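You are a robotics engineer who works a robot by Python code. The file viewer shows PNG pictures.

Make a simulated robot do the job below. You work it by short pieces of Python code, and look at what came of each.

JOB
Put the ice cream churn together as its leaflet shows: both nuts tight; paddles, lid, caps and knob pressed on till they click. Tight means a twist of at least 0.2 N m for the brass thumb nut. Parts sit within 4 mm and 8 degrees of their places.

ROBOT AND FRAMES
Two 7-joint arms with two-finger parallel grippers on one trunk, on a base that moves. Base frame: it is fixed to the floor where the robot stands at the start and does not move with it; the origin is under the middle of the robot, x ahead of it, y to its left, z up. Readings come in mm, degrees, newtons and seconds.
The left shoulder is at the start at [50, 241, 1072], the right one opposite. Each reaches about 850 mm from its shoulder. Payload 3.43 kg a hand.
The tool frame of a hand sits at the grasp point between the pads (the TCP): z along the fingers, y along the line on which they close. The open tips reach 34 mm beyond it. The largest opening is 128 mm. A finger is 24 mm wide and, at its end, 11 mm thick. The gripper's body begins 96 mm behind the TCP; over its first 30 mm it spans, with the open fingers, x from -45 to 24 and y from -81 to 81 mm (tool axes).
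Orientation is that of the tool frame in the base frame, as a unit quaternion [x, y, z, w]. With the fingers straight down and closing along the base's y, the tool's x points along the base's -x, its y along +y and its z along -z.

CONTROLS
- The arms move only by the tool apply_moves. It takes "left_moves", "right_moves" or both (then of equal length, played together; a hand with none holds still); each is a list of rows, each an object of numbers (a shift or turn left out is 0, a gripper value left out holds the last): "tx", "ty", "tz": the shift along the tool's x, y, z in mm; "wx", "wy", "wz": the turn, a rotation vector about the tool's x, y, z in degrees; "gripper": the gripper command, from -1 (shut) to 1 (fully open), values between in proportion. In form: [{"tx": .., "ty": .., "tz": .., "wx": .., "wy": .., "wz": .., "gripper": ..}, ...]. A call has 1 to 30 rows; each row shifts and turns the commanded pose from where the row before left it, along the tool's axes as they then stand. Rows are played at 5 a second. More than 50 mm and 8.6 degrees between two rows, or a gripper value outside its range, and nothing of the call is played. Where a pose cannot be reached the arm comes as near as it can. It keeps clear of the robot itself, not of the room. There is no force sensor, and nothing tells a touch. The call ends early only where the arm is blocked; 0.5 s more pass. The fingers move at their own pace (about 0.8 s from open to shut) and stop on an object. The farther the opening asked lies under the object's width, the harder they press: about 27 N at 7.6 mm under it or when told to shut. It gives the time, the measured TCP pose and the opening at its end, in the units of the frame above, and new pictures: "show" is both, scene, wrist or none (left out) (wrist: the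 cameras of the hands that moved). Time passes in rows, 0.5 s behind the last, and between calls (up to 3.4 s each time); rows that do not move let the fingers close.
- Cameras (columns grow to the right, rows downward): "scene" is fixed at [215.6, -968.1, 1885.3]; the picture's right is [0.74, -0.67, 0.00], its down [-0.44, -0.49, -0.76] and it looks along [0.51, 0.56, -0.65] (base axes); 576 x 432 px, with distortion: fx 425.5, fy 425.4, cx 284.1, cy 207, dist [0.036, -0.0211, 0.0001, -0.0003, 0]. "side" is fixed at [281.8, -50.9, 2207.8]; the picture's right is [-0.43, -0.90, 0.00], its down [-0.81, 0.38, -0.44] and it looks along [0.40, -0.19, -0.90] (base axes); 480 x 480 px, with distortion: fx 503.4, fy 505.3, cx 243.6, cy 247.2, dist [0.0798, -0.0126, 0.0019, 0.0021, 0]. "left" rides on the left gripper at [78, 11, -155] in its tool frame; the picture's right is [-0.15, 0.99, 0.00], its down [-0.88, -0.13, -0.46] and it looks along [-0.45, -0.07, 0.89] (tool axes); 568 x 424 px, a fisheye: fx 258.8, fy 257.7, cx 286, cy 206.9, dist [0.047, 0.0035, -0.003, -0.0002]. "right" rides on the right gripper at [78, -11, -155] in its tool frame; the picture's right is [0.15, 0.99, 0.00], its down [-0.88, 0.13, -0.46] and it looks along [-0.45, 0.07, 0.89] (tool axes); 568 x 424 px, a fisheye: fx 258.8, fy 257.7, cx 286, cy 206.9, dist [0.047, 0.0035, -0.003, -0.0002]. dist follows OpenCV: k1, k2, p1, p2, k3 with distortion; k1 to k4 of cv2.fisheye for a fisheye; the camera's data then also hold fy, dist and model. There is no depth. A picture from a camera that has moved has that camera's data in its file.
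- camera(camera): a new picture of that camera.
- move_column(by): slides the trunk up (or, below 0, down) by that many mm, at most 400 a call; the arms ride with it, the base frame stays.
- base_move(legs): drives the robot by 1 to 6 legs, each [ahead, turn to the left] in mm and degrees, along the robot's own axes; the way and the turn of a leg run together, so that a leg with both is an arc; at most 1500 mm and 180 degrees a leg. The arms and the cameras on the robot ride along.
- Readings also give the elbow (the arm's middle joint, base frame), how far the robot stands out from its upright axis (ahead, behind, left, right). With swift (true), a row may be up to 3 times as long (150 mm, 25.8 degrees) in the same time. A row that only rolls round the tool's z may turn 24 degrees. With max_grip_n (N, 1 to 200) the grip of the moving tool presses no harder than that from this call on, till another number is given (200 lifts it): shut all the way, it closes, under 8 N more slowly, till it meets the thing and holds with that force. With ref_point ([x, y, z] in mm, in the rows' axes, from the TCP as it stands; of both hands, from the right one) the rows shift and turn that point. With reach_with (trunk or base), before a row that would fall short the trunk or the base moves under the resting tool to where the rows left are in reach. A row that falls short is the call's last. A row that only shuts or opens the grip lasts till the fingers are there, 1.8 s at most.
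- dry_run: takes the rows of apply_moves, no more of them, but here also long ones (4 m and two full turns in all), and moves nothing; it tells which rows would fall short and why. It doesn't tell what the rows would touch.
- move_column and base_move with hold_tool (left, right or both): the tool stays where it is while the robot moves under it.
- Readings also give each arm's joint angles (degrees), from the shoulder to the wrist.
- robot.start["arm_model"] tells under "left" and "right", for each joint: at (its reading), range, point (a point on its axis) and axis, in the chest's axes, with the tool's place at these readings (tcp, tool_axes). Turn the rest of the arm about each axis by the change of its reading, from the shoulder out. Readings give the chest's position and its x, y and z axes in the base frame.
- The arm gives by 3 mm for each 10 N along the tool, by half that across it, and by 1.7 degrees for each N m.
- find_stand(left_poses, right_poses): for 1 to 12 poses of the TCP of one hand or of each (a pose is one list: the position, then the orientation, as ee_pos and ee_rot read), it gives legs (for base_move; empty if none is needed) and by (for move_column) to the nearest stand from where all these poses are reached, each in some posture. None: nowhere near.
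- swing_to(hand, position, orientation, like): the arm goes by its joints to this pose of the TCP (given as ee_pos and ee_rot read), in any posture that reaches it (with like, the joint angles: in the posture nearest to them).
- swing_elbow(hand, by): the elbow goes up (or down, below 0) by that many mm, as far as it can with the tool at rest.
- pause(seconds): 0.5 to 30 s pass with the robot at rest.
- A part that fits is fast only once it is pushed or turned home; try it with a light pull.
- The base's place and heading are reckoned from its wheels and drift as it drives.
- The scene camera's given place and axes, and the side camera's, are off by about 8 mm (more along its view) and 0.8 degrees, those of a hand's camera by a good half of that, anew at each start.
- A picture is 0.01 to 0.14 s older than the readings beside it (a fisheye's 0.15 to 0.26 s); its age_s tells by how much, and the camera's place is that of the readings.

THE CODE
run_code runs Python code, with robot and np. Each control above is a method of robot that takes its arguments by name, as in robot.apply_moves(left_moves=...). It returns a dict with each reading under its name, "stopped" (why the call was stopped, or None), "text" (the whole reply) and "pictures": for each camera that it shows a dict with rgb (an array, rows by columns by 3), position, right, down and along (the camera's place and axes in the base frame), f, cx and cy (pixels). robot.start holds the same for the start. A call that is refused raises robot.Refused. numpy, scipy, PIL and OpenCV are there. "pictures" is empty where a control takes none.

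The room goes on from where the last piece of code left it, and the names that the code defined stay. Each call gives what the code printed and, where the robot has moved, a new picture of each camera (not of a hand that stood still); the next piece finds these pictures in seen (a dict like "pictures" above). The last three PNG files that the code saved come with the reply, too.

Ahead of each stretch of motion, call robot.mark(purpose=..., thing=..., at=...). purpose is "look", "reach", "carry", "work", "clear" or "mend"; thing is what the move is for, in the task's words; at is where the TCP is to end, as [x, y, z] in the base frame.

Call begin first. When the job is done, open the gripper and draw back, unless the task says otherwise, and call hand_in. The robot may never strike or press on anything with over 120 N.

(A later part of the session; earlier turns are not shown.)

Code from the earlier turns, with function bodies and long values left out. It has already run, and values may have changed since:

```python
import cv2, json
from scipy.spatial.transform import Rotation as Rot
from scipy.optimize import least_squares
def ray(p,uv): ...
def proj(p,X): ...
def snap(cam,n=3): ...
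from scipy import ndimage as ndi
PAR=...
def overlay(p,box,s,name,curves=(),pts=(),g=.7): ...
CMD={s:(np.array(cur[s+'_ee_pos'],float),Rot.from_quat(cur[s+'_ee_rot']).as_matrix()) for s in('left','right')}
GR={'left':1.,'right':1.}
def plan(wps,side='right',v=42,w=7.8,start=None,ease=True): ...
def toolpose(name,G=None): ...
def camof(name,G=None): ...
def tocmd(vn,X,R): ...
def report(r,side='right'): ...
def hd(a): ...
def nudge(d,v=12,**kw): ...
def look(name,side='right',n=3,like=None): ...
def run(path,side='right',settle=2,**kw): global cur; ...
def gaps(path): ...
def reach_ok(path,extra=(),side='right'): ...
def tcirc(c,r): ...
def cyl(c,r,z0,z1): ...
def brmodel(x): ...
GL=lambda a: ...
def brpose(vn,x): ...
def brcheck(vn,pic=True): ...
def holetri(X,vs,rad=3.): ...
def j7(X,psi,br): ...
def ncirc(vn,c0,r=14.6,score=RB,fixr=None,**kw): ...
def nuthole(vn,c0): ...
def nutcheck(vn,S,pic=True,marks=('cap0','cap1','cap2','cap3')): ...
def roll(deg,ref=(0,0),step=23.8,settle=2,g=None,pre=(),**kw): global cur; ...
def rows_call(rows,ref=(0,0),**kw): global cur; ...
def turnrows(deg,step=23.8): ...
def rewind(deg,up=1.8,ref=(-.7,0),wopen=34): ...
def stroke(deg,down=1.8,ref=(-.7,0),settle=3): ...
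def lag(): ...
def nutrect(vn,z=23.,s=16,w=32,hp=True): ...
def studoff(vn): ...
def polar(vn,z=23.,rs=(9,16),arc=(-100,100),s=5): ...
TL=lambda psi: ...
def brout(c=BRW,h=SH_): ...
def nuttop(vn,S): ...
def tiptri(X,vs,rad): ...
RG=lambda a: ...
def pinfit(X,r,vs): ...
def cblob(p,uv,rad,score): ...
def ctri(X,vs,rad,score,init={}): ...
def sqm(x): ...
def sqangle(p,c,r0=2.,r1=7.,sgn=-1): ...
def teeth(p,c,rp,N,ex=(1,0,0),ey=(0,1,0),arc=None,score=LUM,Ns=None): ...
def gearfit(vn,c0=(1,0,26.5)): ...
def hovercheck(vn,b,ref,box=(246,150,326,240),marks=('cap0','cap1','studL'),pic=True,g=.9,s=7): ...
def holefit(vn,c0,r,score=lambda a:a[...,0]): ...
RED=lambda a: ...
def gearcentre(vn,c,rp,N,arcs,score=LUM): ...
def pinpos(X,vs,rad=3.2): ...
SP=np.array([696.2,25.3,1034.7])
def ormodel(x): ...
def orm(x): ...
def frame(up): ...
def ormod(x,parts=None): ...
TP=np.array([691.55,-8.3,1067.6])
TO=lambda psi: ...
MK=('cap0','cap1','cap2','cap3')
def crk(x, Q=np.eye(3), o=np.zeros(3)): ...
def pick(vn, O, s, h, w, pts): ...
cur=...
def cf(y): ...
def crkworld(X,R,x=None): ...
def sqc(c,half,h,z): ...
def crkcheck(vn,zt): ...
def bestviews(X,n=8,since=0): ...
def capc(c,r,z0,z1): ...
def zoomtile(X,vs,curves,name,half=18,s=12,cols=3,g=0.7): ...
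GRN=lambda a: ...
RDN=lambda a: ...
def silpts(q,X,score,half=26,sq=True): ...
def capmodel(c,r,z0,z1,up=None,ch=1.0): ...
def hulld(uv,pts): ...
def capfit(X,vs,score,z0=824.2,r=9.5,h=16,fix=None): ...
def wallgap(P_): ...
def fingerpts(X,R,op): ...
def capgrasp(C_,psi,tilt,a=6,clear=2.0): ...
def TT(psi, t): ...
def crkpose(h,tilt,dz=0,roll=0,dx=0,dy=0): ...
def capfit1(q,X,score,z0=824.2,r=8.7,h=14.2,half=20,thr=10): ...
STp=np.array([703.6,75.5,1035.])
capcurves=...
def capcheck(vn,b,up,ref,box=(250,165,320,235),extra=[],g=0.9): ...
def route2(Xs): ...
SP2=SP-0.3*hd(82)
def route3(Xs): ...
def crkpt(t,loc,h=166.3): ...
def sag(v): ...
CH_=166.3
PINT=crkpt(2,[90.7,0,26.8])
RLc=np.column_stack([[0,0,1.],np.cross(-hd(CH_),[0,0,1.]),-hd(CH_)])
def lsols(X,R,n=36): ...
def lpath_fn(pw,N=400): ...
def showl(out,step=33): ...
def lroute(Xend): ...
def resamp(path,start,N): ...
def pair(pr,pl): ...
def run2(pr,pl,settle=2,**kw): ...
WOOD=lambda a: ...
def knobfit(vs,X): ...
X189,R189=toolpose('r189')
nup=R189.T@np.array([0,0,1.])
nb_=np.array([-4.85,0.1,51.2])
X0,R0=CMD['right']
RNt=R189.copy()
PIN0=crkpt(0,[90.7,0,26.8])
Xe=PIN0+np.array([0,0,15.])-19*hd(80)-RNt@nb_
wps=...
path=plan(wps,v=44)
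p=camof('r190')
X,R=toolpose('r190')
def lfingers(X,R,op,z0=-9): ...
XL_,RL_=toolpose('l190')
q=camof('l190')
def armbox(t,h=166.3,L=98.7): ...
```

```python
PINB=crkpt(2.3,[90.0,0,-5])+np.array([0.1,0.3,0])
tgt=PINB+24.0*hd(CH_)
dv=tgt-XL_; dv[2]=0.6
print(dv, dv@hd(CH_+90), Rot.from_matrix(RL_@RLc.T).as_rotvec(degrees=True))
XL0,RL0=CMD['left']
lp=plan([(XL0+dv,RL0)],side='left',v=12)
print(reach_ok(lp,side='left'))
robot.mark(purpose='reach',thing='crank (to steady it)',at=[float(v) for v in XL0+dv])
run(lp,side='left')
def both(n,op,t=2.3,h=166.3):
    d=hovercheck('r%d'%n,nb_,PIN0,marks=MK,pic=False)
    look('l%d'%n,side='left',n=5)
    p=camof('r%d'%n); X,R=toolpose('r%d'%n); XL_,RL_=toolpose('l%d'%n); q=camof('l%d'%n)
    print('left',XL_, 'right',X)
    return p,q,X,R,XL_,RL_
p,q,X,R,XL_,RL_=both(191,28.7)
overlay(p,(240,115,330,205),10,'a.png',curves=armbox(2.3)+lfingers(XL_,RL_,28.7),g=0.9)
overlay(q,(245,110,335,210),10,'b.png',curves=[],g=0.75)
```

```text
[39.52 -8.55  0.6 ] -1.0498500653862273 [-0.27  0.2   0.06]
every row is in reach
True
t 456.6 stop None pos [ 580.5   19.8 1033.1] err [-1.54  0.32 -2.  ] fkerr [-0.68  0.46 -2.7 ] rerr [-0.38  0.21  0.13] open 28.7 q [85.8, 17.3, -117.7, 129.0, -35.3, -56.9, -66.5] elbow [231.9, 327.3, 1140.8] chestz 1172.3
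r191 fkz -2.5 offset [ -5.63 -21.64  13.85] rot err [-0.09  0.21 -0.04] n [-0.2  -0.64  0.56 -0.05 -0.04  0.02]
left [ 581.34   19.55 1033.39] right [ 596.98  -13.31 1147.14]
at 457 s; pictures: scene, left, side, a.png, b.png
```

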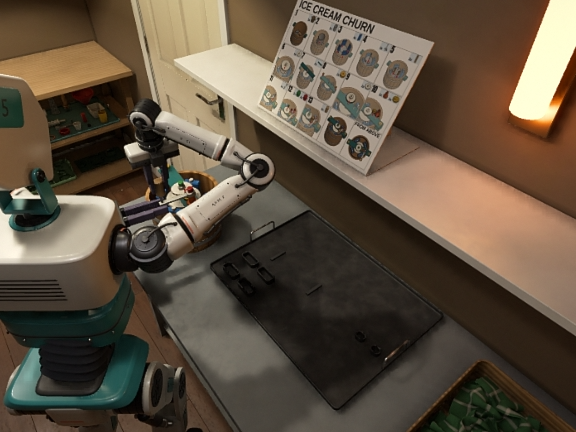

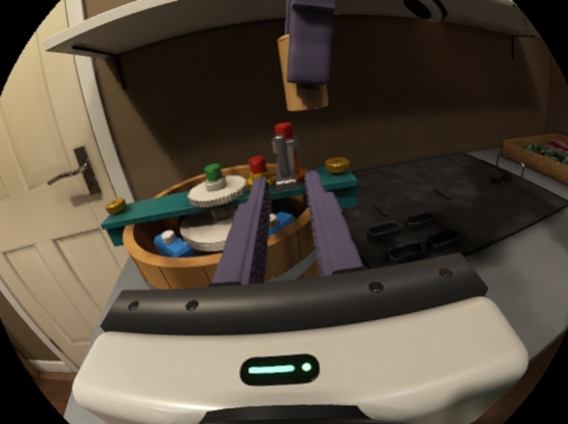

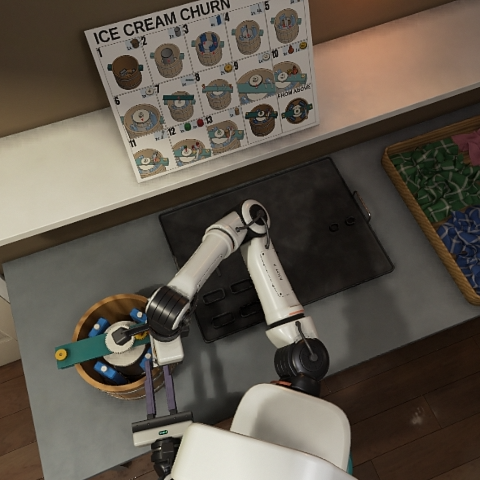

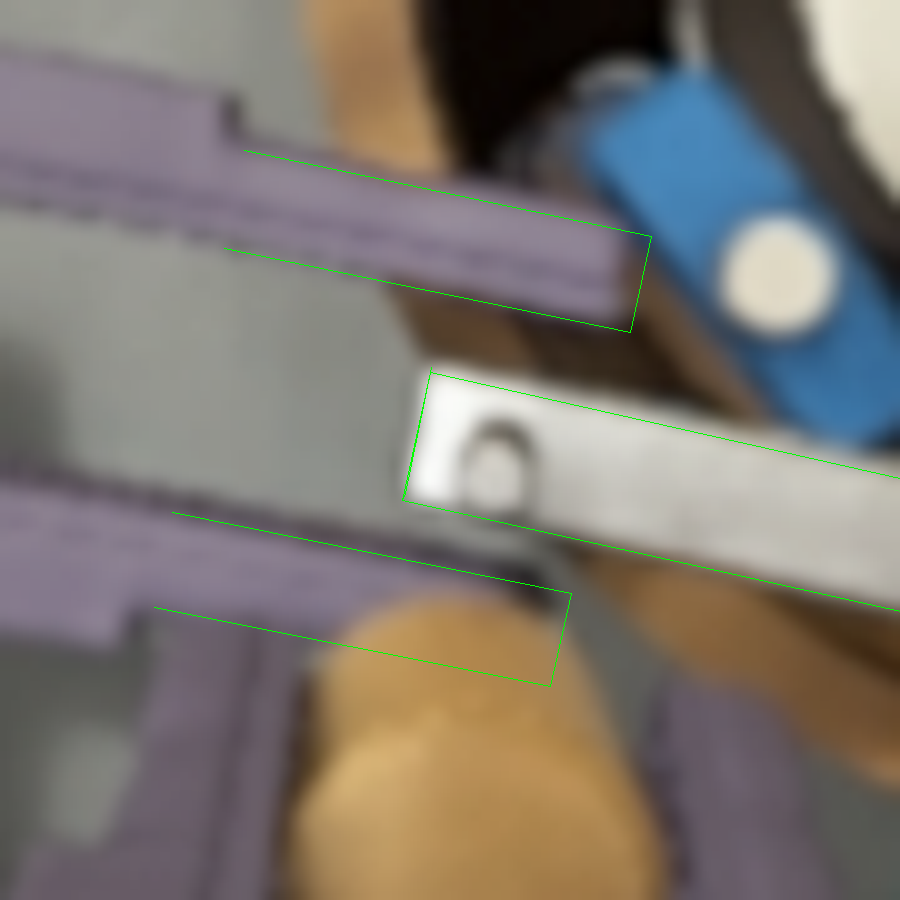

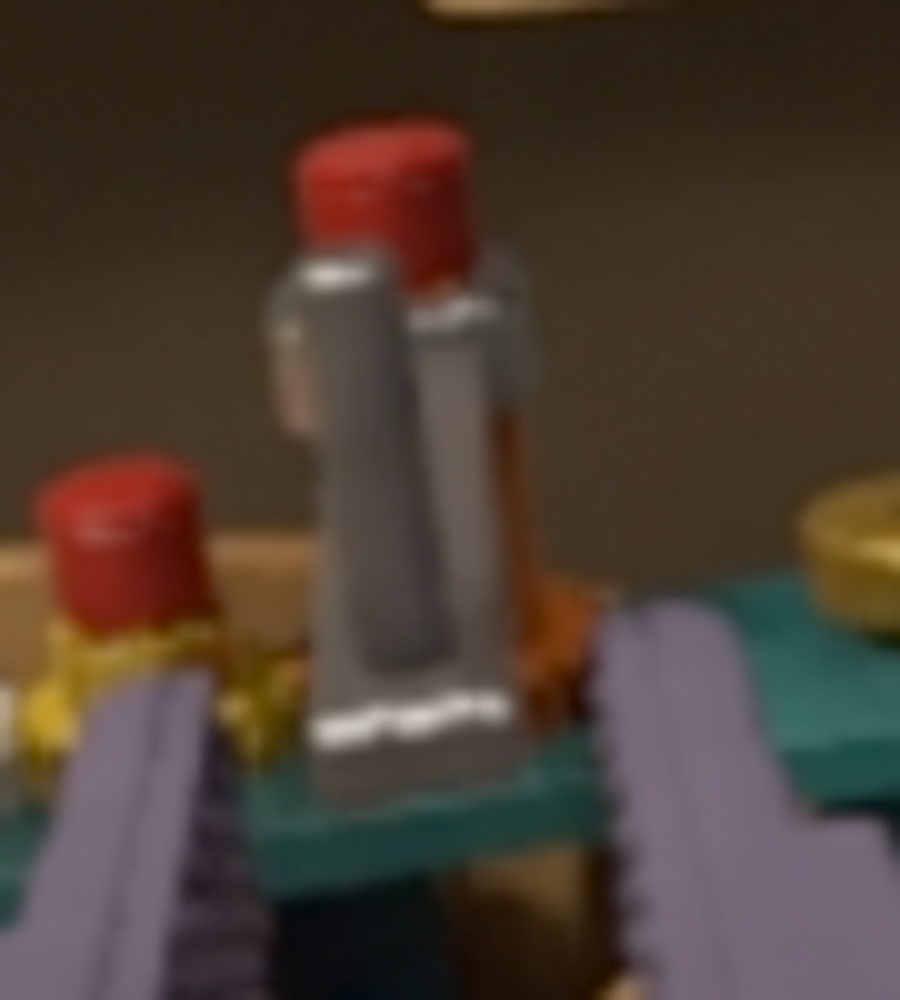

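```python
def lnudge(d,v=3,settle=2):
    X,R=CMD['left']; return run(plan([(X+np.array(d,float),R)],side='left',v=v),side='left',settle=settle)
lnudge(-0.9*hd(76.3)+np.array([0,0,-1.3]))
p,q,X,R,XL_,RL_=both(192,28.7)
overlay(p,(240,115,330,205),10,'a.png',curves=armbox(2.3)+lfingers(XL_,RL_,28.7),g=0.9)
overlay(q,(245,110,335,210),10,'b.png',curves=[],g=0.75)
```

```text
t 457.3 stop None pos [ 580.8   19.9 1033.5] err [-1.03  1.3  -0.3 ] fkerr [-0.5   0.54 -1.9 ] rerr [-0.22  0.19  0.13] open 28.7 q [85.7, 17.2, -117.8, 128.9, -35.6, -56.9, -66.5] elbow [232.6, 329.7, 1141.0] chestz 1172.3
r192 fkz -2.5 offset [ -5.57 -21.67  13.8 ] rot err [-0.09  0.23 -0.04] n [-0.34 -0.52  0.52 -0.05 -0.02  0.03]
left [ 581.2    19.07 1032.72] right [ 597.06  -13.34 1147.09]
at 457 s; pictures: scene, side, a.png, b.png
```

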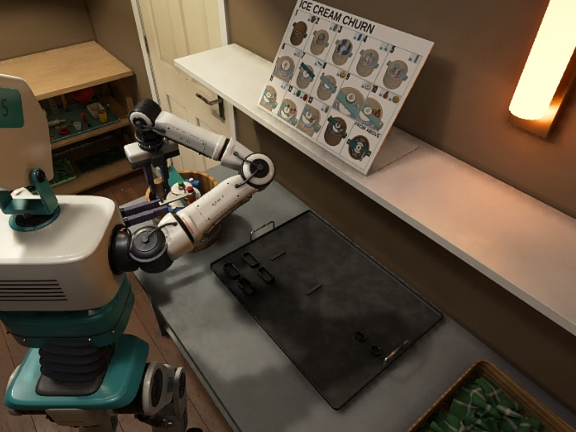

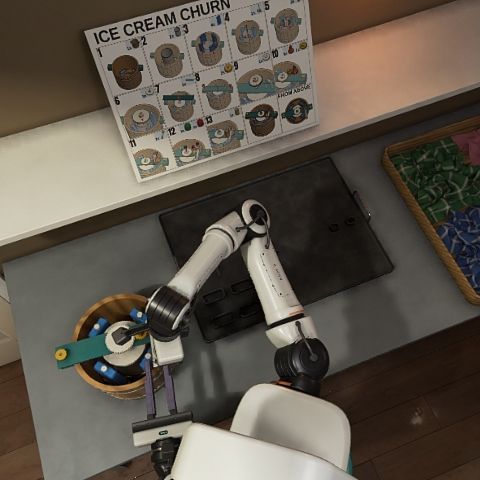

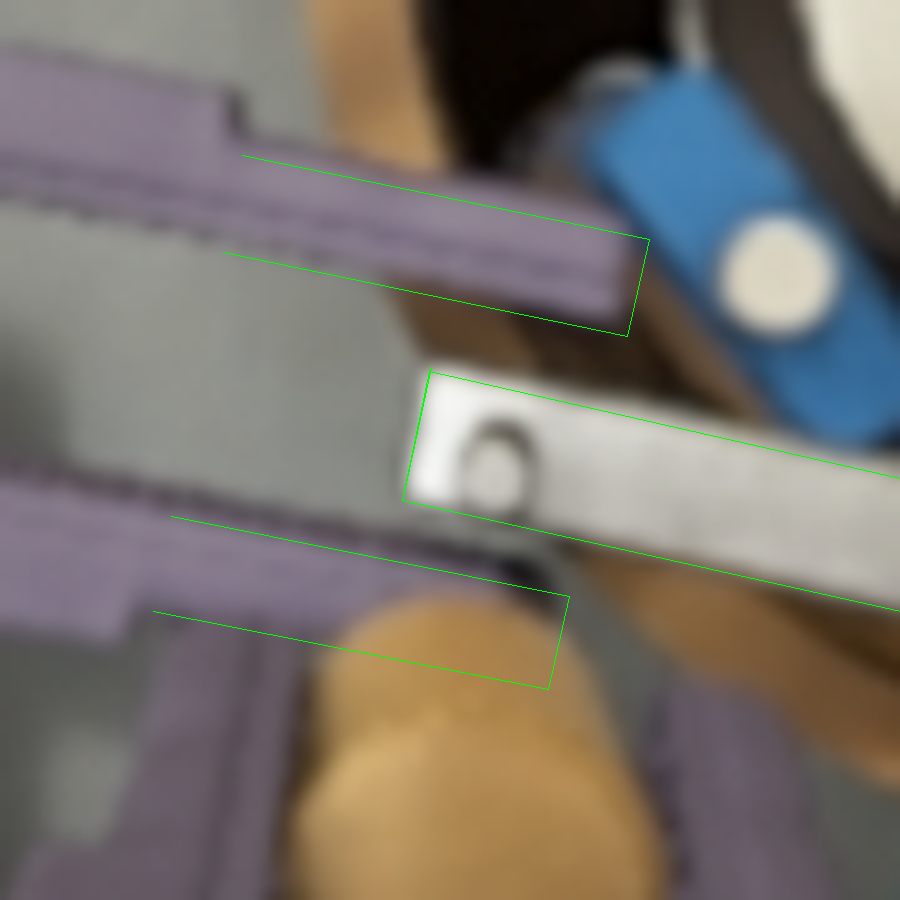

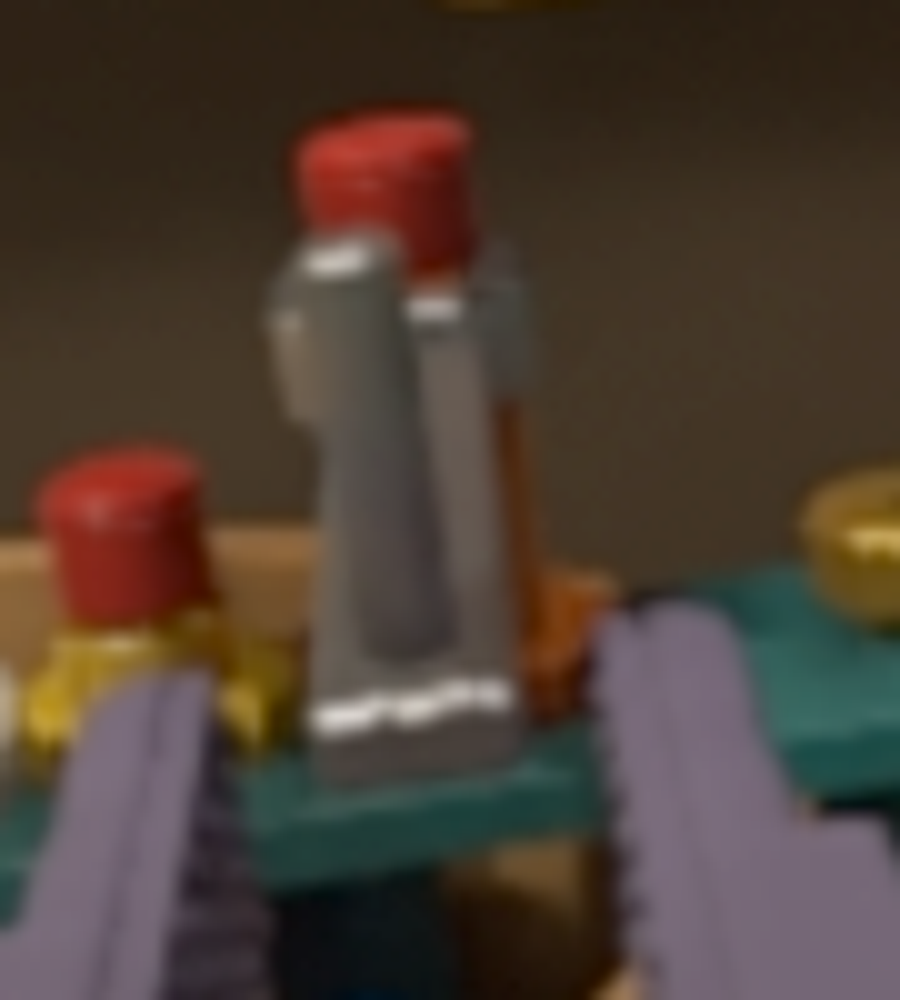

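```python
lnudge(-0.8*hd(76.3),settle=0)
r=robot.apply_moves(left_moves=[{'gripper':-1}]); GR['left']=-1; cur.update(r); report(r,'left')
p,q,X,R,XL_,RL_=both(193,13)
overlay(p,(240,115,330,205),10,'a.png',curves=armbox(2.3)+lfingers(XL_,RL_,13),g=0.9)
overlay(q,(245,110,335,210),10,'b.png',curves=[],g=0.75)
```

```text
t 457.7 stop None pos [ 580.7   18.4 1033.9] err [-0.94  0.58  0.1 ] fkerr [-0.24  0.76 -2.47] rerr [-0.22  0.19  0.13] open 28.7 q [85.6, 17.0, -117.8, 128.9, -35.4, -57.2, -66.6] elbow [233.6, 327.6, 1140.6] chestz 1172.3
t 458.5 stop None pos [ 580.7   18.5 1033.9] err [-0.94  0.68  0.1 ] fkerr [-0.01  0.72 -1.66] rerr [-0.15  0.1   0.22] open 14.7 q [85.6, 17.0, -117.7, 128.9, -35.4, -57.2, -66.7] elbow [233.6, 327.6, 1140.6] chestz 1172.3
r193 fkz -2.5 offset [ -5.52 -21.66  13.78] rot err [-0.09  0.23 -0.04] n [-0.29 -0.54  0.5  -0.05 -0.02  0.03]
left [ 581.41   18.49 1033.05] right [ 597.11  -13.33 1147.07]
at 459 s; pictures: scene, left, side, a.png, b.png
```

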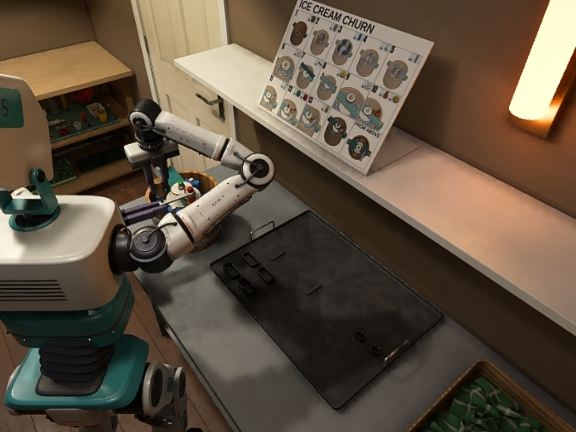

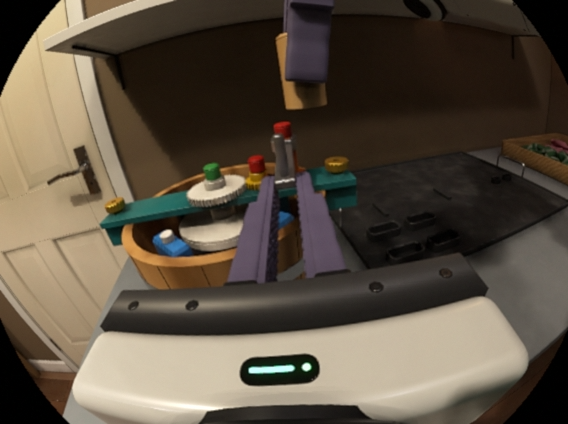

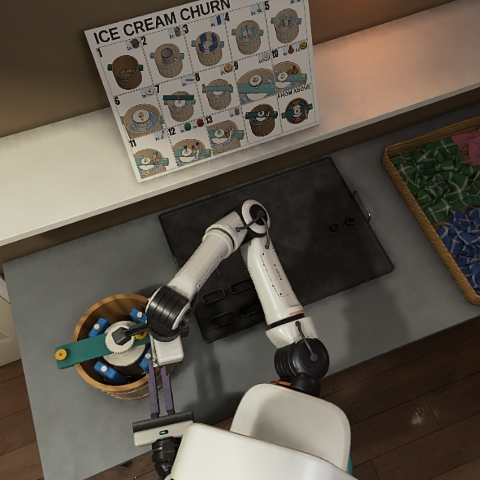

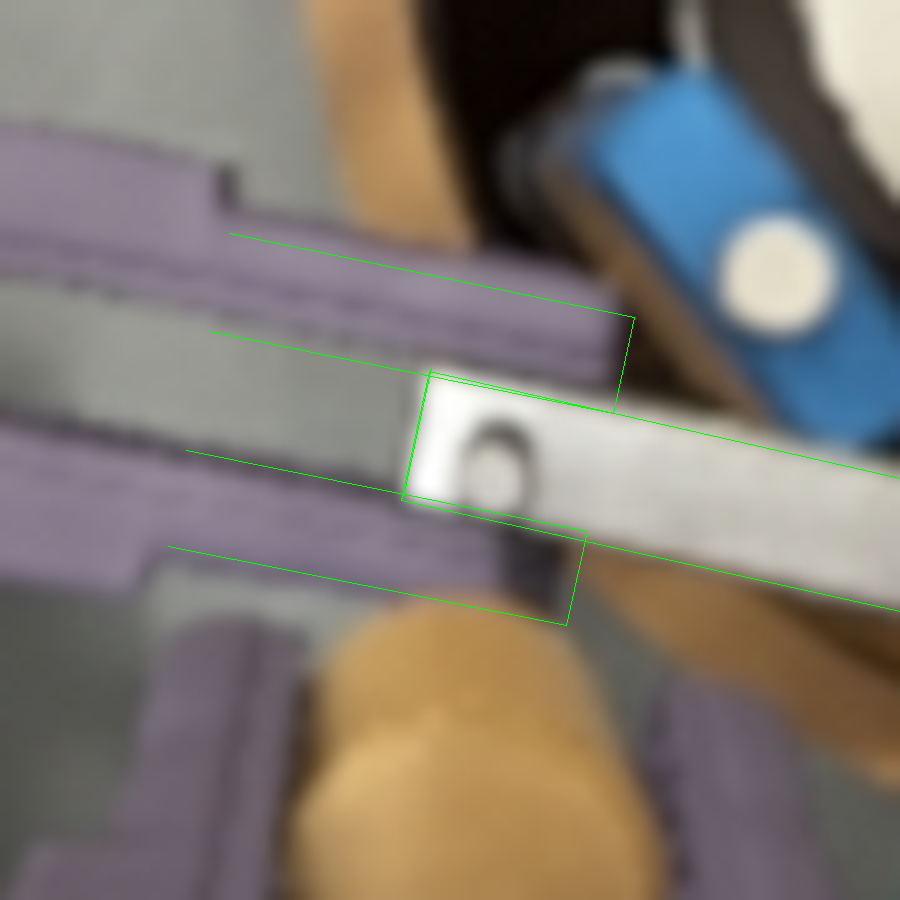

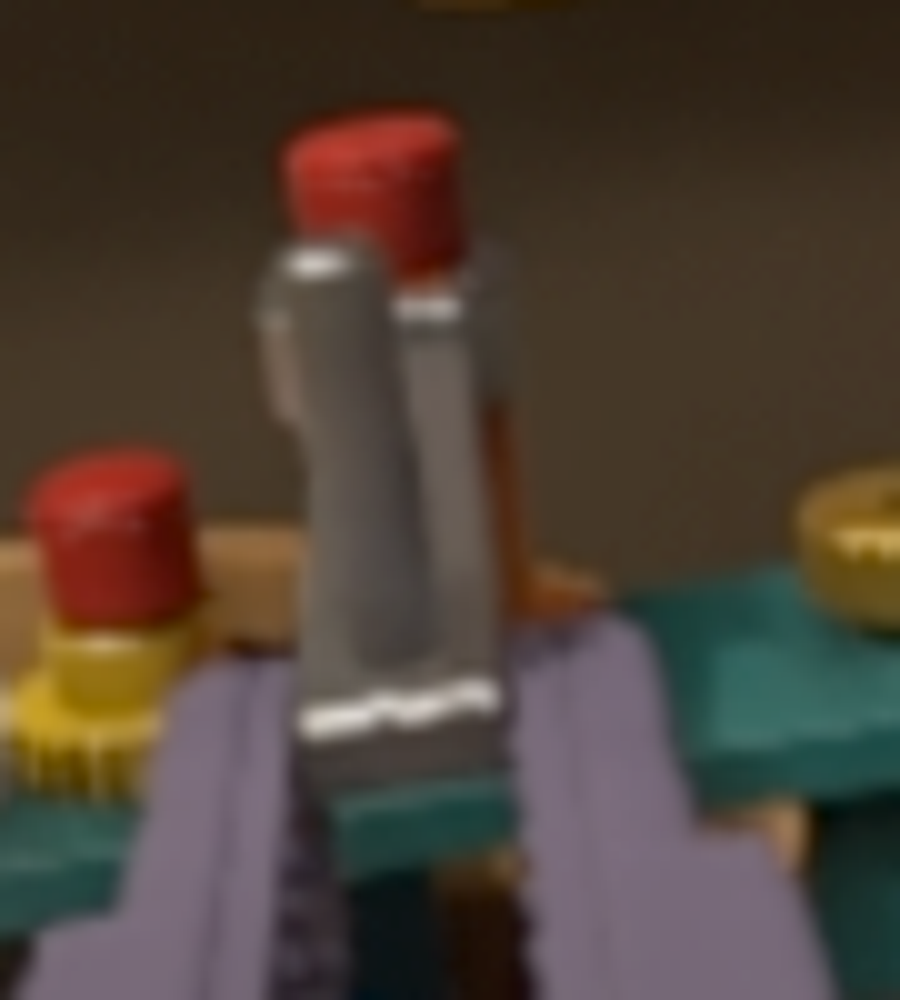

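```python
qref=camof('l193'); XLref,RLref=toolpose('l193')
def wallhit(q,uv):
    o=np.array(q['position']); d=np.ravel(ray(q,np.array(uv,float))) if True else None
    n=np.array([1,-0.058,0]); c=1106+0.058*145
    return o+d*(c-n@o)/(n@d)
print(ray(qref,np.array([286.,207.])))
def onzl(q,uv,z):
    o=np.array(q['position']); d=np.ravel(ray(q,np.array(uv,float))); return o+d*(z-o[2])/d[2]
def atd(q,uv,X):
    o=np.array(q['position']); d=np.ravel(ray(q,np.array(uv,float))); return o+d/np.linalg.norm(d)*np.linalg.norm(np.array(X)-o)
FT=[((211,170),atd(qref,(211,170),STp)),((256,162),atd(qref,(256,162),SP)),((336,163),atd(qref,(336,163),[683.6,-62.7,1018])),((114,205),atd(qref,(114,205),[723.6,210,1018])),
    ((166,236),atd(qref,(166,236),PAR['cap0'] if False else [650,130,985])),((355,178),atd(qref,(355,178),[660,-82,1004])),((106,224),atd(qref,(106,224),[700,235,1004])),((349,204),atd(qref,(349,204),[660,-82,985])),
    ((384,231),onzl(qref,(384,231),835)),((421,219),onzl(qref,(421,219),835)),((404,250),onzl(qref,(404,250),835)),((440,240),onzl(qref,(440,240),835)),((497,180),onzl(qref,(497,180),835)),((500,150),onzl(qref,(500,150),875)),
    ((86,175),wallhit(qref,(86,175))),((118,66),wallhit(qref,(118,66))),((52,48),atd(qref,(52,48),[900,550,1290])),((122,85),wallhit(qref,(122,85))),((511,50),wallhit(qref,(511,50))),((60,180),wallhit(qref,(60,180)))]
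for uv,X_ in FT: print(uv,np.round(X_))
def gray(q):
    a=np.asarray(q['rgb'],float).mean(2); a=np.log(a+12); a=a-ndi.gaussian_filter(a,8); return np.clip(128+a*110,0,255).astype(np.uint8)
def lk(qa,qb,uv,win=15):
    uv=np.array(uv,np.float32).reshape(-1,1,2)
    n,st,e=cv2.calcOpticalFlowPyrLK(gray(qa),gray(qb),uv,None,winSize=(win,win),maxLevel=2,criteria=(3,60,0.002))
    return n.reshape(-1,2)
def ltrack(vn,ref=None,pr=True):
    qb=camof(vn) if isinstance(vn,str) else vn
    uv=np.array([f[0] for f in FT],float); Xs_=np.array([f[1] for f in FT]); n=lk(qref,qb,uv)
    def f(x):
        Q=Rot.from_rotvec(x[3:],degrees=True).as_matrix()
        Y=(Xs_-PINB-x[:3])@Q+PINB
        return (proj(qref,Y)-n).ravel()
    s=least_squares(f,np.zeros(6),loss='soft_l1',f_scale=0.15)
    if pr: print(vn if isinstance(vn,str) else '','left grip moved',np.round(s.x[:3],2),'rot',np.round(s.x[3:],2),'res',np.round(np.median(np.abs(s.fun)),2))
    return s.x
for v in ['l191','l192']: ltrack(v)
_=ltrack(snap('left',3))
```

```text
[ 0.88 -0.15 -0.46]
(211, 170) [ 704.   74. 1034.]
(256, 162) [ 696.   24. 1034.]
(336, 163) [ 684.  -63. 1018.]
(114, 205) [ 723.  209. 1017.]
(166, 236) [654. 132. 993.]
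(355, 178) [ 663.  -76. 1004.]
(106, 224) [ 707.  222. 1001.]
(349, 204) [662. -67. 975.]
(384, 231) [ 771. -190.  835.]
(421, 219) [ 771. -281.  835.]
(404, 250) [ 705. -190.  835.]
(440, 240) [ 696. -266.  835.]
(497, 180) [ 822. -618.  835.]
(500, 150) [ 923. -772.  875.]
(86, 175) [1143.  491.  995.]
(118, 66) [1132.  296. 1253.]
(52, 48) [1007.  402. 1326.]
(122, 85) [1132.  297. 1201.]
(511, 50) [ 1055. -1026.  1223.]
(60, 180) [1149.  593. 1005.]
l191 left grip moved [-0.51  0.87  1.27] rot [-0.01  0.05 -0.04] res 0.11
l192 left grip moved [-0.45  1.22  0.29] rot [-0.01  0.01 -0.03] res 0.07
 left grip moved [-0.03  0.01 -0.01] rot [-0.01 -0.01 -0.  ] res 0.01
at 459 s; pictures: none, as the robot has not moved
```

```python
robot.mark(purpose='work',thing='crank (hold it level)',at=[float(v) for v in CMD['left'][0]+np.array([0,0,3.5])])
lnudge([0,0,3.5])
p,q,X,R,XL_,RL_=both(194,14.7)
xl=ltrack('l194')
overlay(p,(270,140,310,180),22,'a.png',curves=[tcirc(crkpt(0,[90.0,0,z]),3.5) for z in(-5,26.8)],g=1.0)
overlay(q,(245,110,335,210),10,'b.png',curves=[],g=0.75)
```

```text
t 459.4 stop None pos [ 581.6   17.4 1035.6] err [-0.04 -0.42 -1.7 ] fkerr [-0.03  0.23 -3.07] rerr [-0.06  0.82  0.21] open 14.7 q [86.5, 16.9, -117.4, 129.4, -33.6, -57.1, -67.1] elbow [233.4, 327.5, 1147.0] chestz 1172.3
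r194 fkz -2.5 offset [ -5.49 -21.58  13.77] rot err [-0.1   0.23 -0.04] n [-0.3  -0.5   0.49 -0.05 -0.02  0.03]
left [ 581.84   17.81 1035.01] right [ 597.15  -13.24 1147.06]
l194 left grip moved [ 0.35 -0.59  2.12] rot [0.11 0.63 0.02] res 0.12
at 459 s; pictures: scene, left, side, a.png, b.png
```

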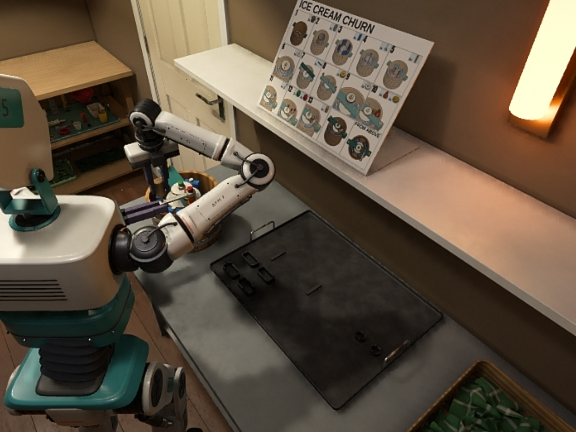

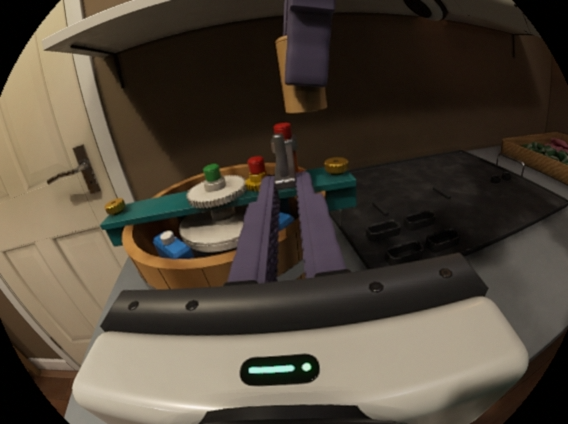

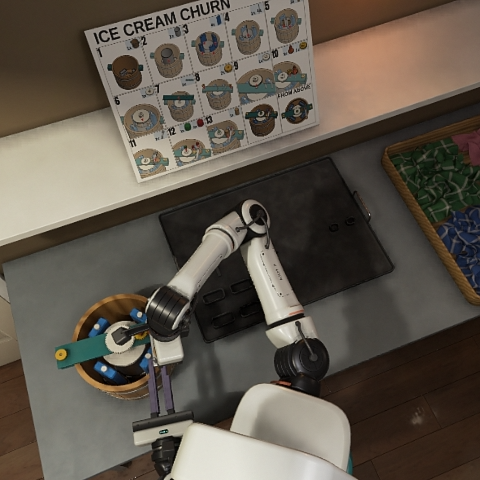

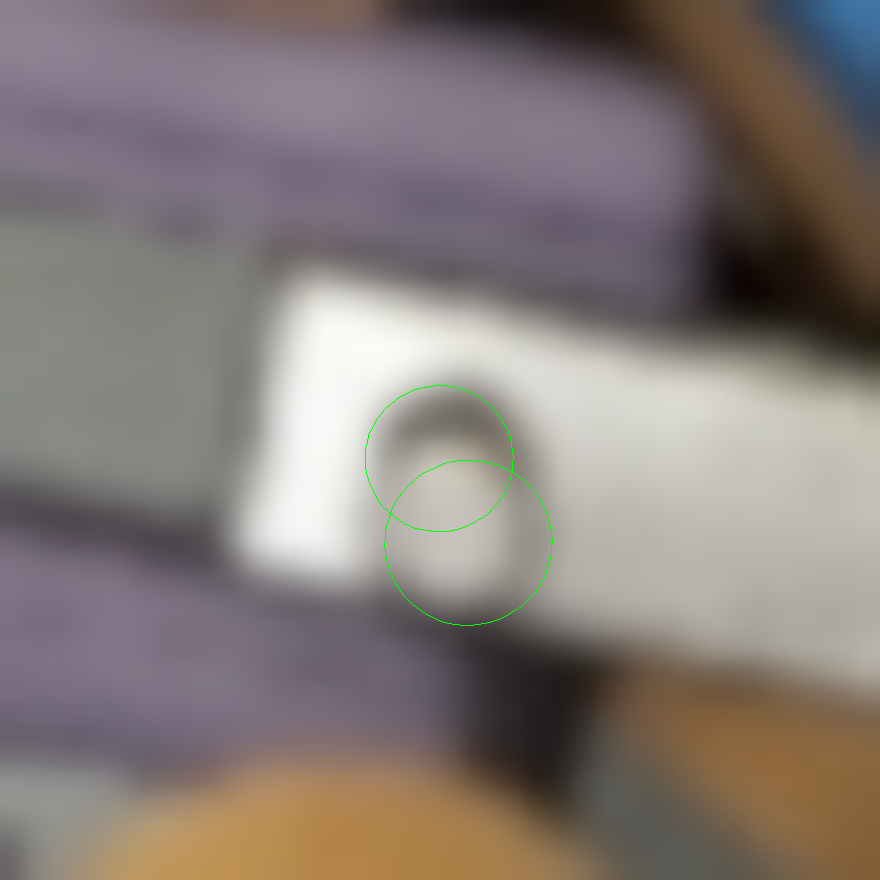

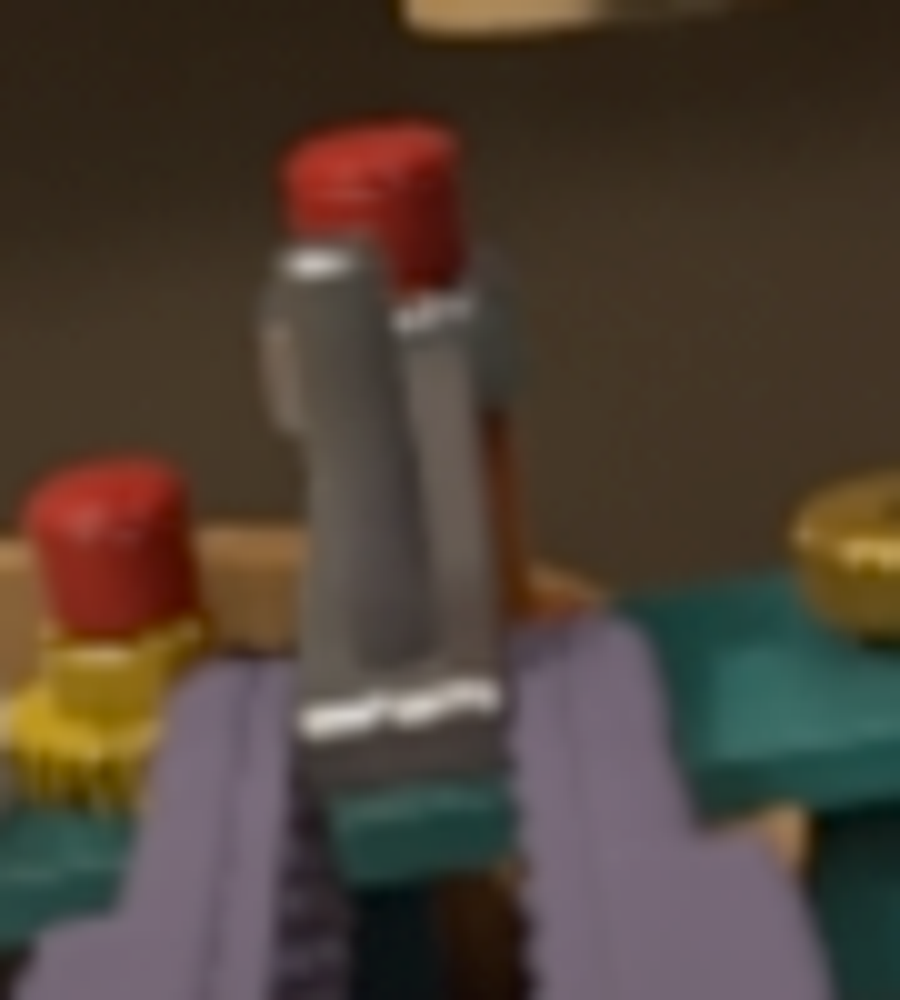

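```python
PINx=crkpt(0.3,[90.0,0,26.2])+0.6*hd(76.3); print(PINx)
Xt_=PINx+np.array([0,0,3.5])-RNt@nb_
Xc,Rc=tocmd('r194',Xt_,RNt)
X0,R0=CMD['right']; print(Xc-X0)
Xc[:2]-=np.array([0.8,1.0])
pr=plan([(np.r_[Xc[:2]-1.5*hd(80)[:2],X0[2]-4],Rc),(Xc,Rc)],v=8)
def lpose(dz,pitch=0,dxy=(0,0)):
    X,R=CMD['left']; Q=Rot.from_rotvec(pitch*hd(76.3),degrees=True).as_matrix()
    c=X+R@np.array([10,0,24.])
    return c+Q@(X-c)+np.array([dxy[0],dxy[1],dz]),Q@R
pl=plan([lpose(0.6,1.3)],side='left',v=1)
pr,pl=pair(pr,pl); print(len(pr))
robot.mark(purpose='carry',thing='knob',at=[float(v) for v in Xc])
r=run2(pr,pl)
def kcheck(n):
    d=hovercheck('r%d'%n,nb_,PINx,marks=MK,pic=False)
    look('l%d'%n,side='left',n=5); xl=ltrack('l%d'%n)
    p=camof('r%d'%n); X,R=toolpose('r%d'%n); q=camof('l%d'%n)
    overlay(p,(240,135,340,235),9,'a.png',curves=capcurves(X,R,nb_,nup,r=14.3,h=46.5)+[tcirc(PINx,3.5)],g=0.9)
    overlay(q,(240,95,340,205),9,'b.png',curves=[],g=0.75)
    return d,xl
d,xl=kcheck(195)
```

```text
[ 604.06   13.65 1081.08]
[  6.21  21.98 -11.29]
5
t 460.9 stop None pos [ 605.3    9.3 1135. ] err [ 0.46 -1.24 -2.  ] fkerr [-0.29 -0.69 -3.38] rerr [-0.15  0.11 -0.32] open 27.0 q [108.0, 49.6, -69.6, 120.5, -68.9, 104.2, 44.4] elbow [748.7, -266.0, 1247.7] chestz 1172.3
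t 460.9 stop None pos [ 581.    17.  1037.6] err [-0.43 -0.88 -0.84] fkerr [-0.41  0.14 -1.91] rerr [-0.2   0.36 -0.02] open 14.7 q [87.5, 17.0, -117.1, 130.0, -31.8, -56.8, -67.6] elbow [233.7, 329.0, 1152.0] chestz 1172.3
r195 fkz -3.4 offset [1.03 0.65 3.57] rot err [-0.15  0.06 -0.18] n [-0.2  -0.33  1.56 -0.02 -0.08  0.03]
l195 left grip moved [-1.05 -1.47  4.49] rot [ 0.32  1.4  -0.08] res 0.34
at 461 s; pictures: scene, right, left, side, a.png, b.png
```

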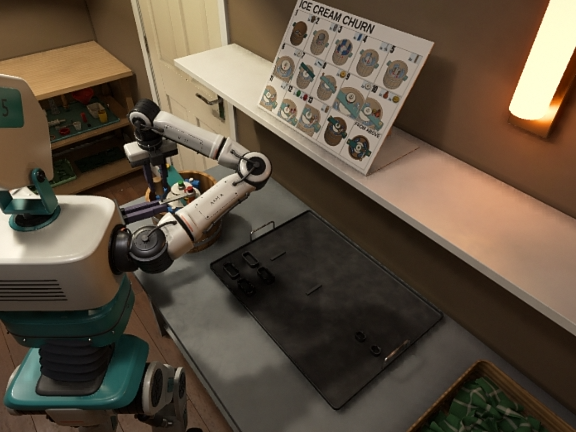

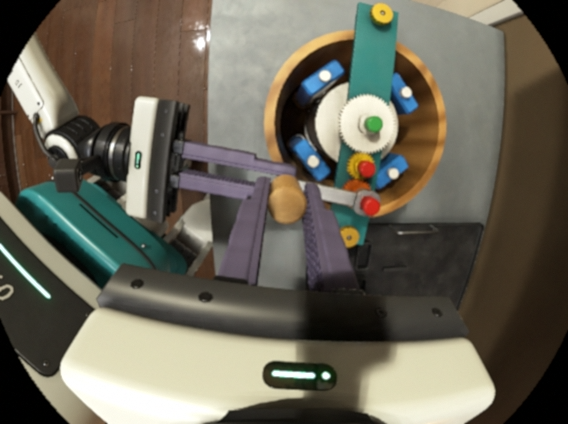

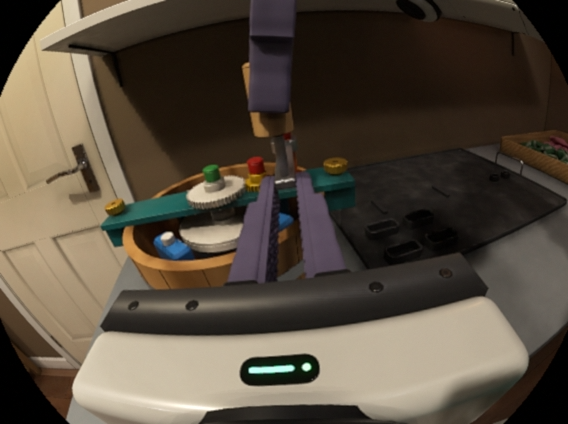

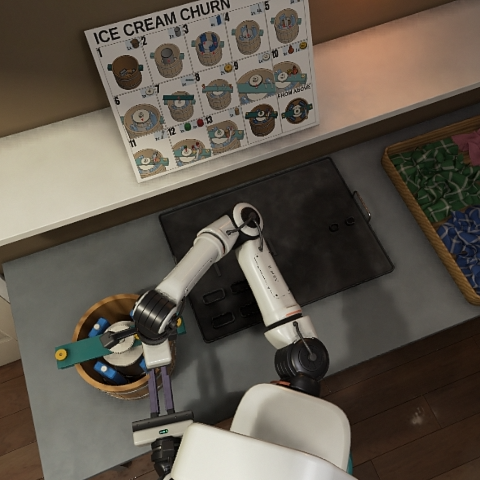

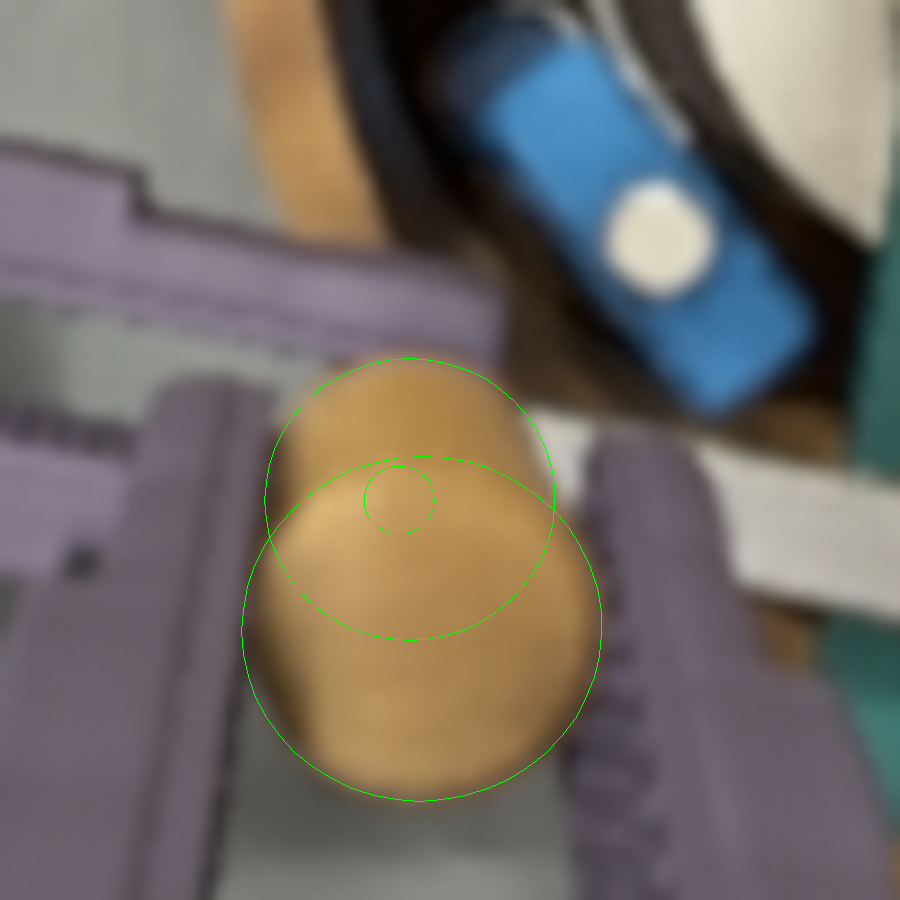

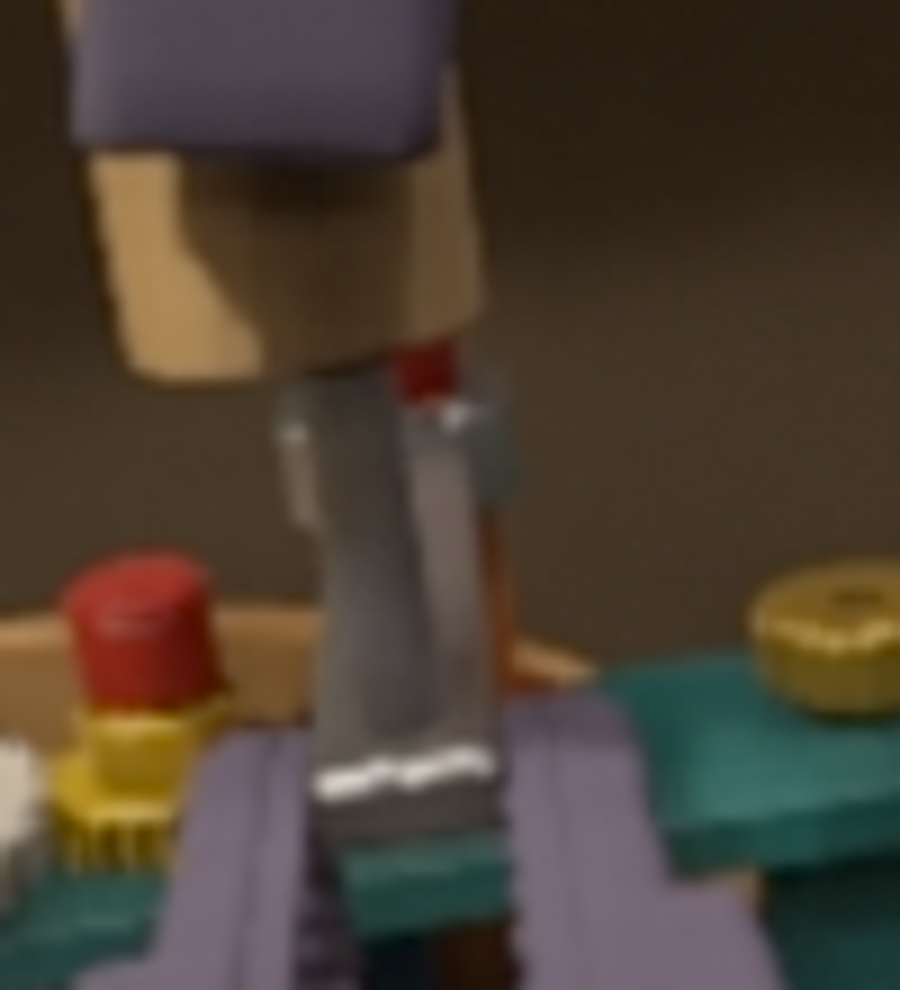

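```python
nudge(-2.4*hd(76.3)+np.array([-0.2,0,0.3]),v=3)
d,xl=kcheck(196)
def lateral(vn):
    q=camof(vn); a=np.asarray(q['rgb'],float)
    out=[]
    s=WOOD(a)+0.3*a.mean(2)
    return a,s
q=camof('l196')
overlay(q,(245,110,305,170),16,'b.png',curves=[],g=0.7)
```

```text
t 461.6 stop None pos [ 605.1    5.8 1135.7] err [ 1.03 -2.41 -1.6 ] fkerr [-0.53 -1.   -3.27] rerr [-0.15  0.11 -0.32] open 27.0 q [108.1, 49.9, -69.4, 120.9, -68.5, 104.3, 44.7] elbow [750.6, -267.5, 1248.6] chestz 1172.3
r196 fkz -3.3 offset [ 0.5  -1.31  3.67] rot err [-0.11  0.06 -0.22] n [-0.13  0.35  1.01  0.   -0.05  0.06]
l196 left grip moved [-0.98 -1.56  4.55] rot [ 0.34  1.41 -0.09] res 0.28
at 462 s; pictures: scene, side, a.png, b.png
```

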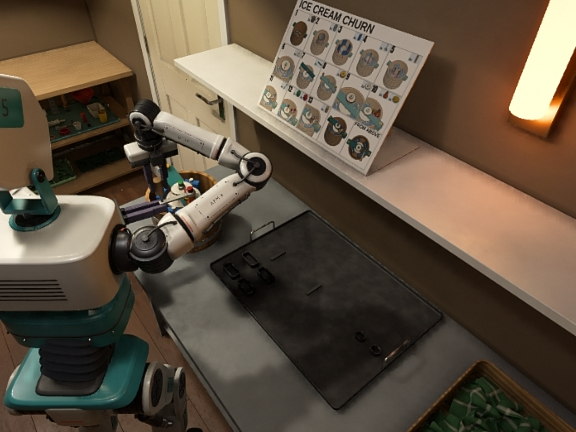

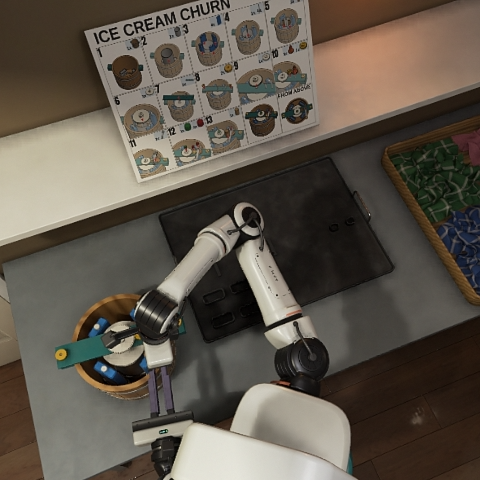

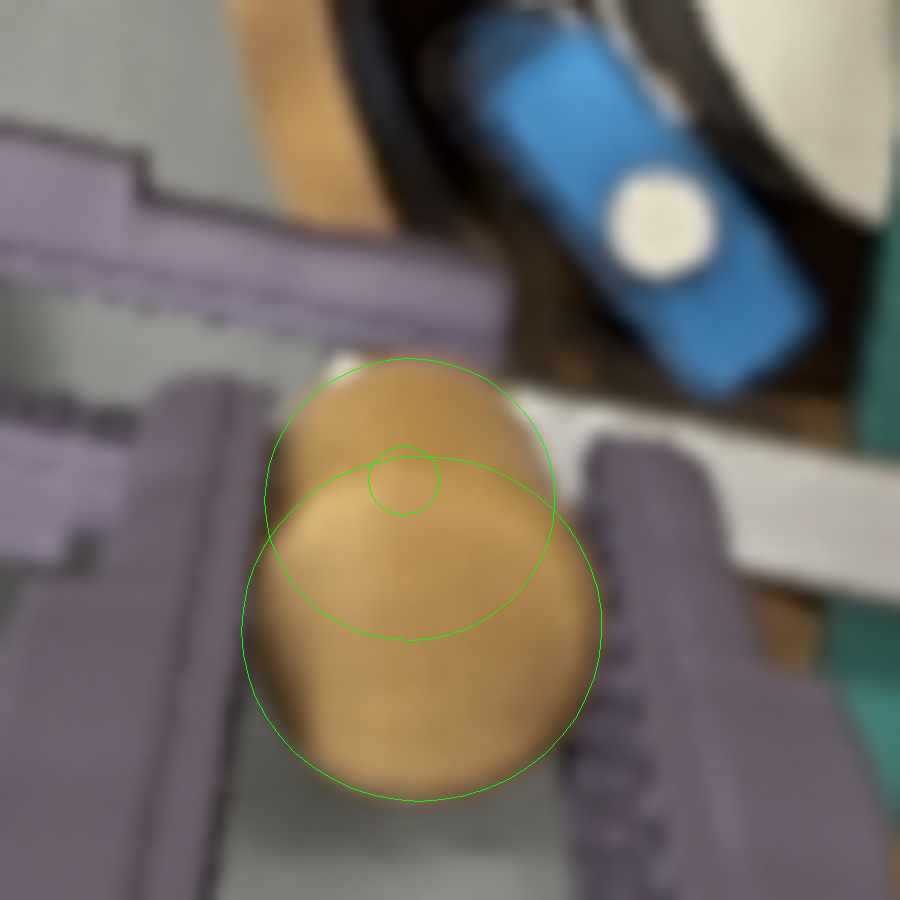

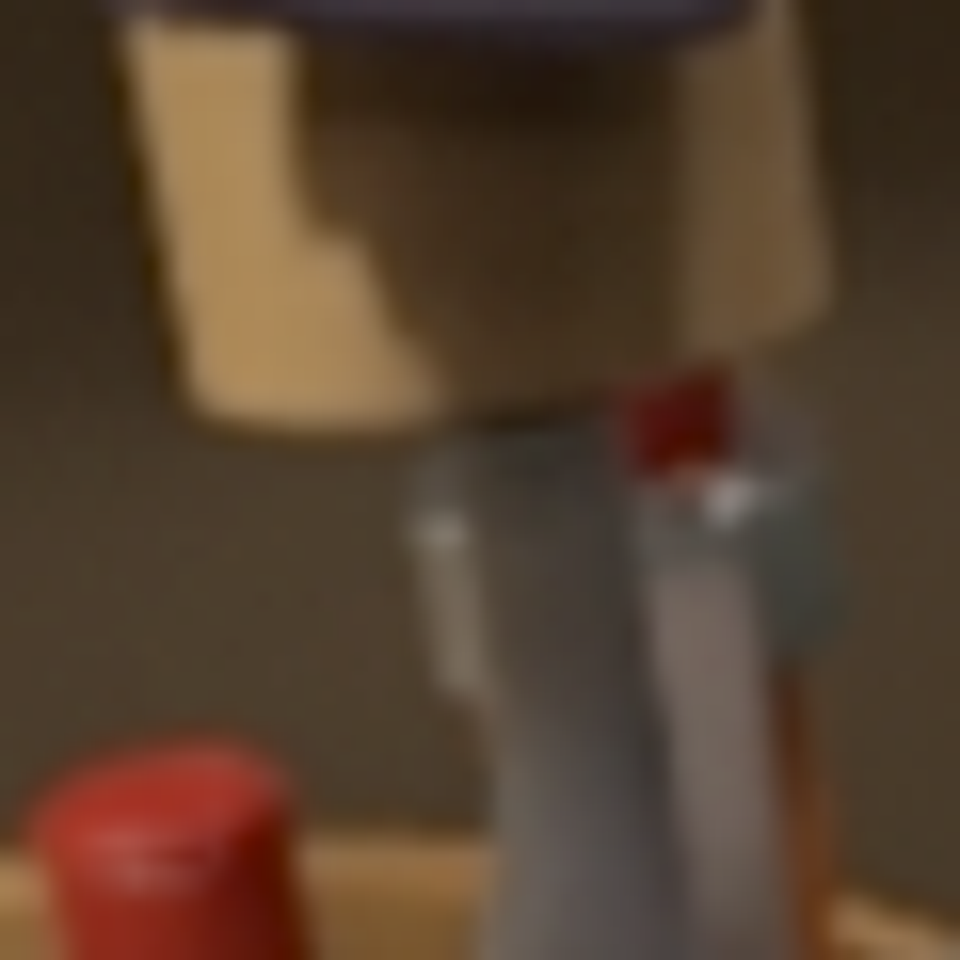

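```python
X0,R0=CMD['right']; s_=-0.7*hd(76.3)
run(plan([(X0+s_+np.array([0,0,-1.5]),R0),(X0+s_+np.array([0,0,-8.]),R0)],v=3))
d,xl=kcheck(197)
```

```text
t 462.9 stop None pos [ 604.     6.2 1126.9] err [ 0.09 -1.33 -2.4 ] fkerr [-0.69 -1.01 -4.4 ] rerr [-0.15  0.11 -0.32] open 27.0 q [107.1, 50.5, -69.8, 122.2, -69.4, 103.4, 44.8] elbow [747.2, -269.0, 1240.5] chestz 1172.3
r197 fkz -4.4 offset [-0.38 -2.5  -5.53] rot err [-0.19  0.17 -0.22] n [-0.05 -0.17  0.77 -0.02 -0.04  0.02]
l197 left grip moved [-1.5  -2.12  4.69] rot [ 0.44  1.37 -0.15] res 0.23
at 463 s; pictures: scene, right, side, a.png, b.png
```

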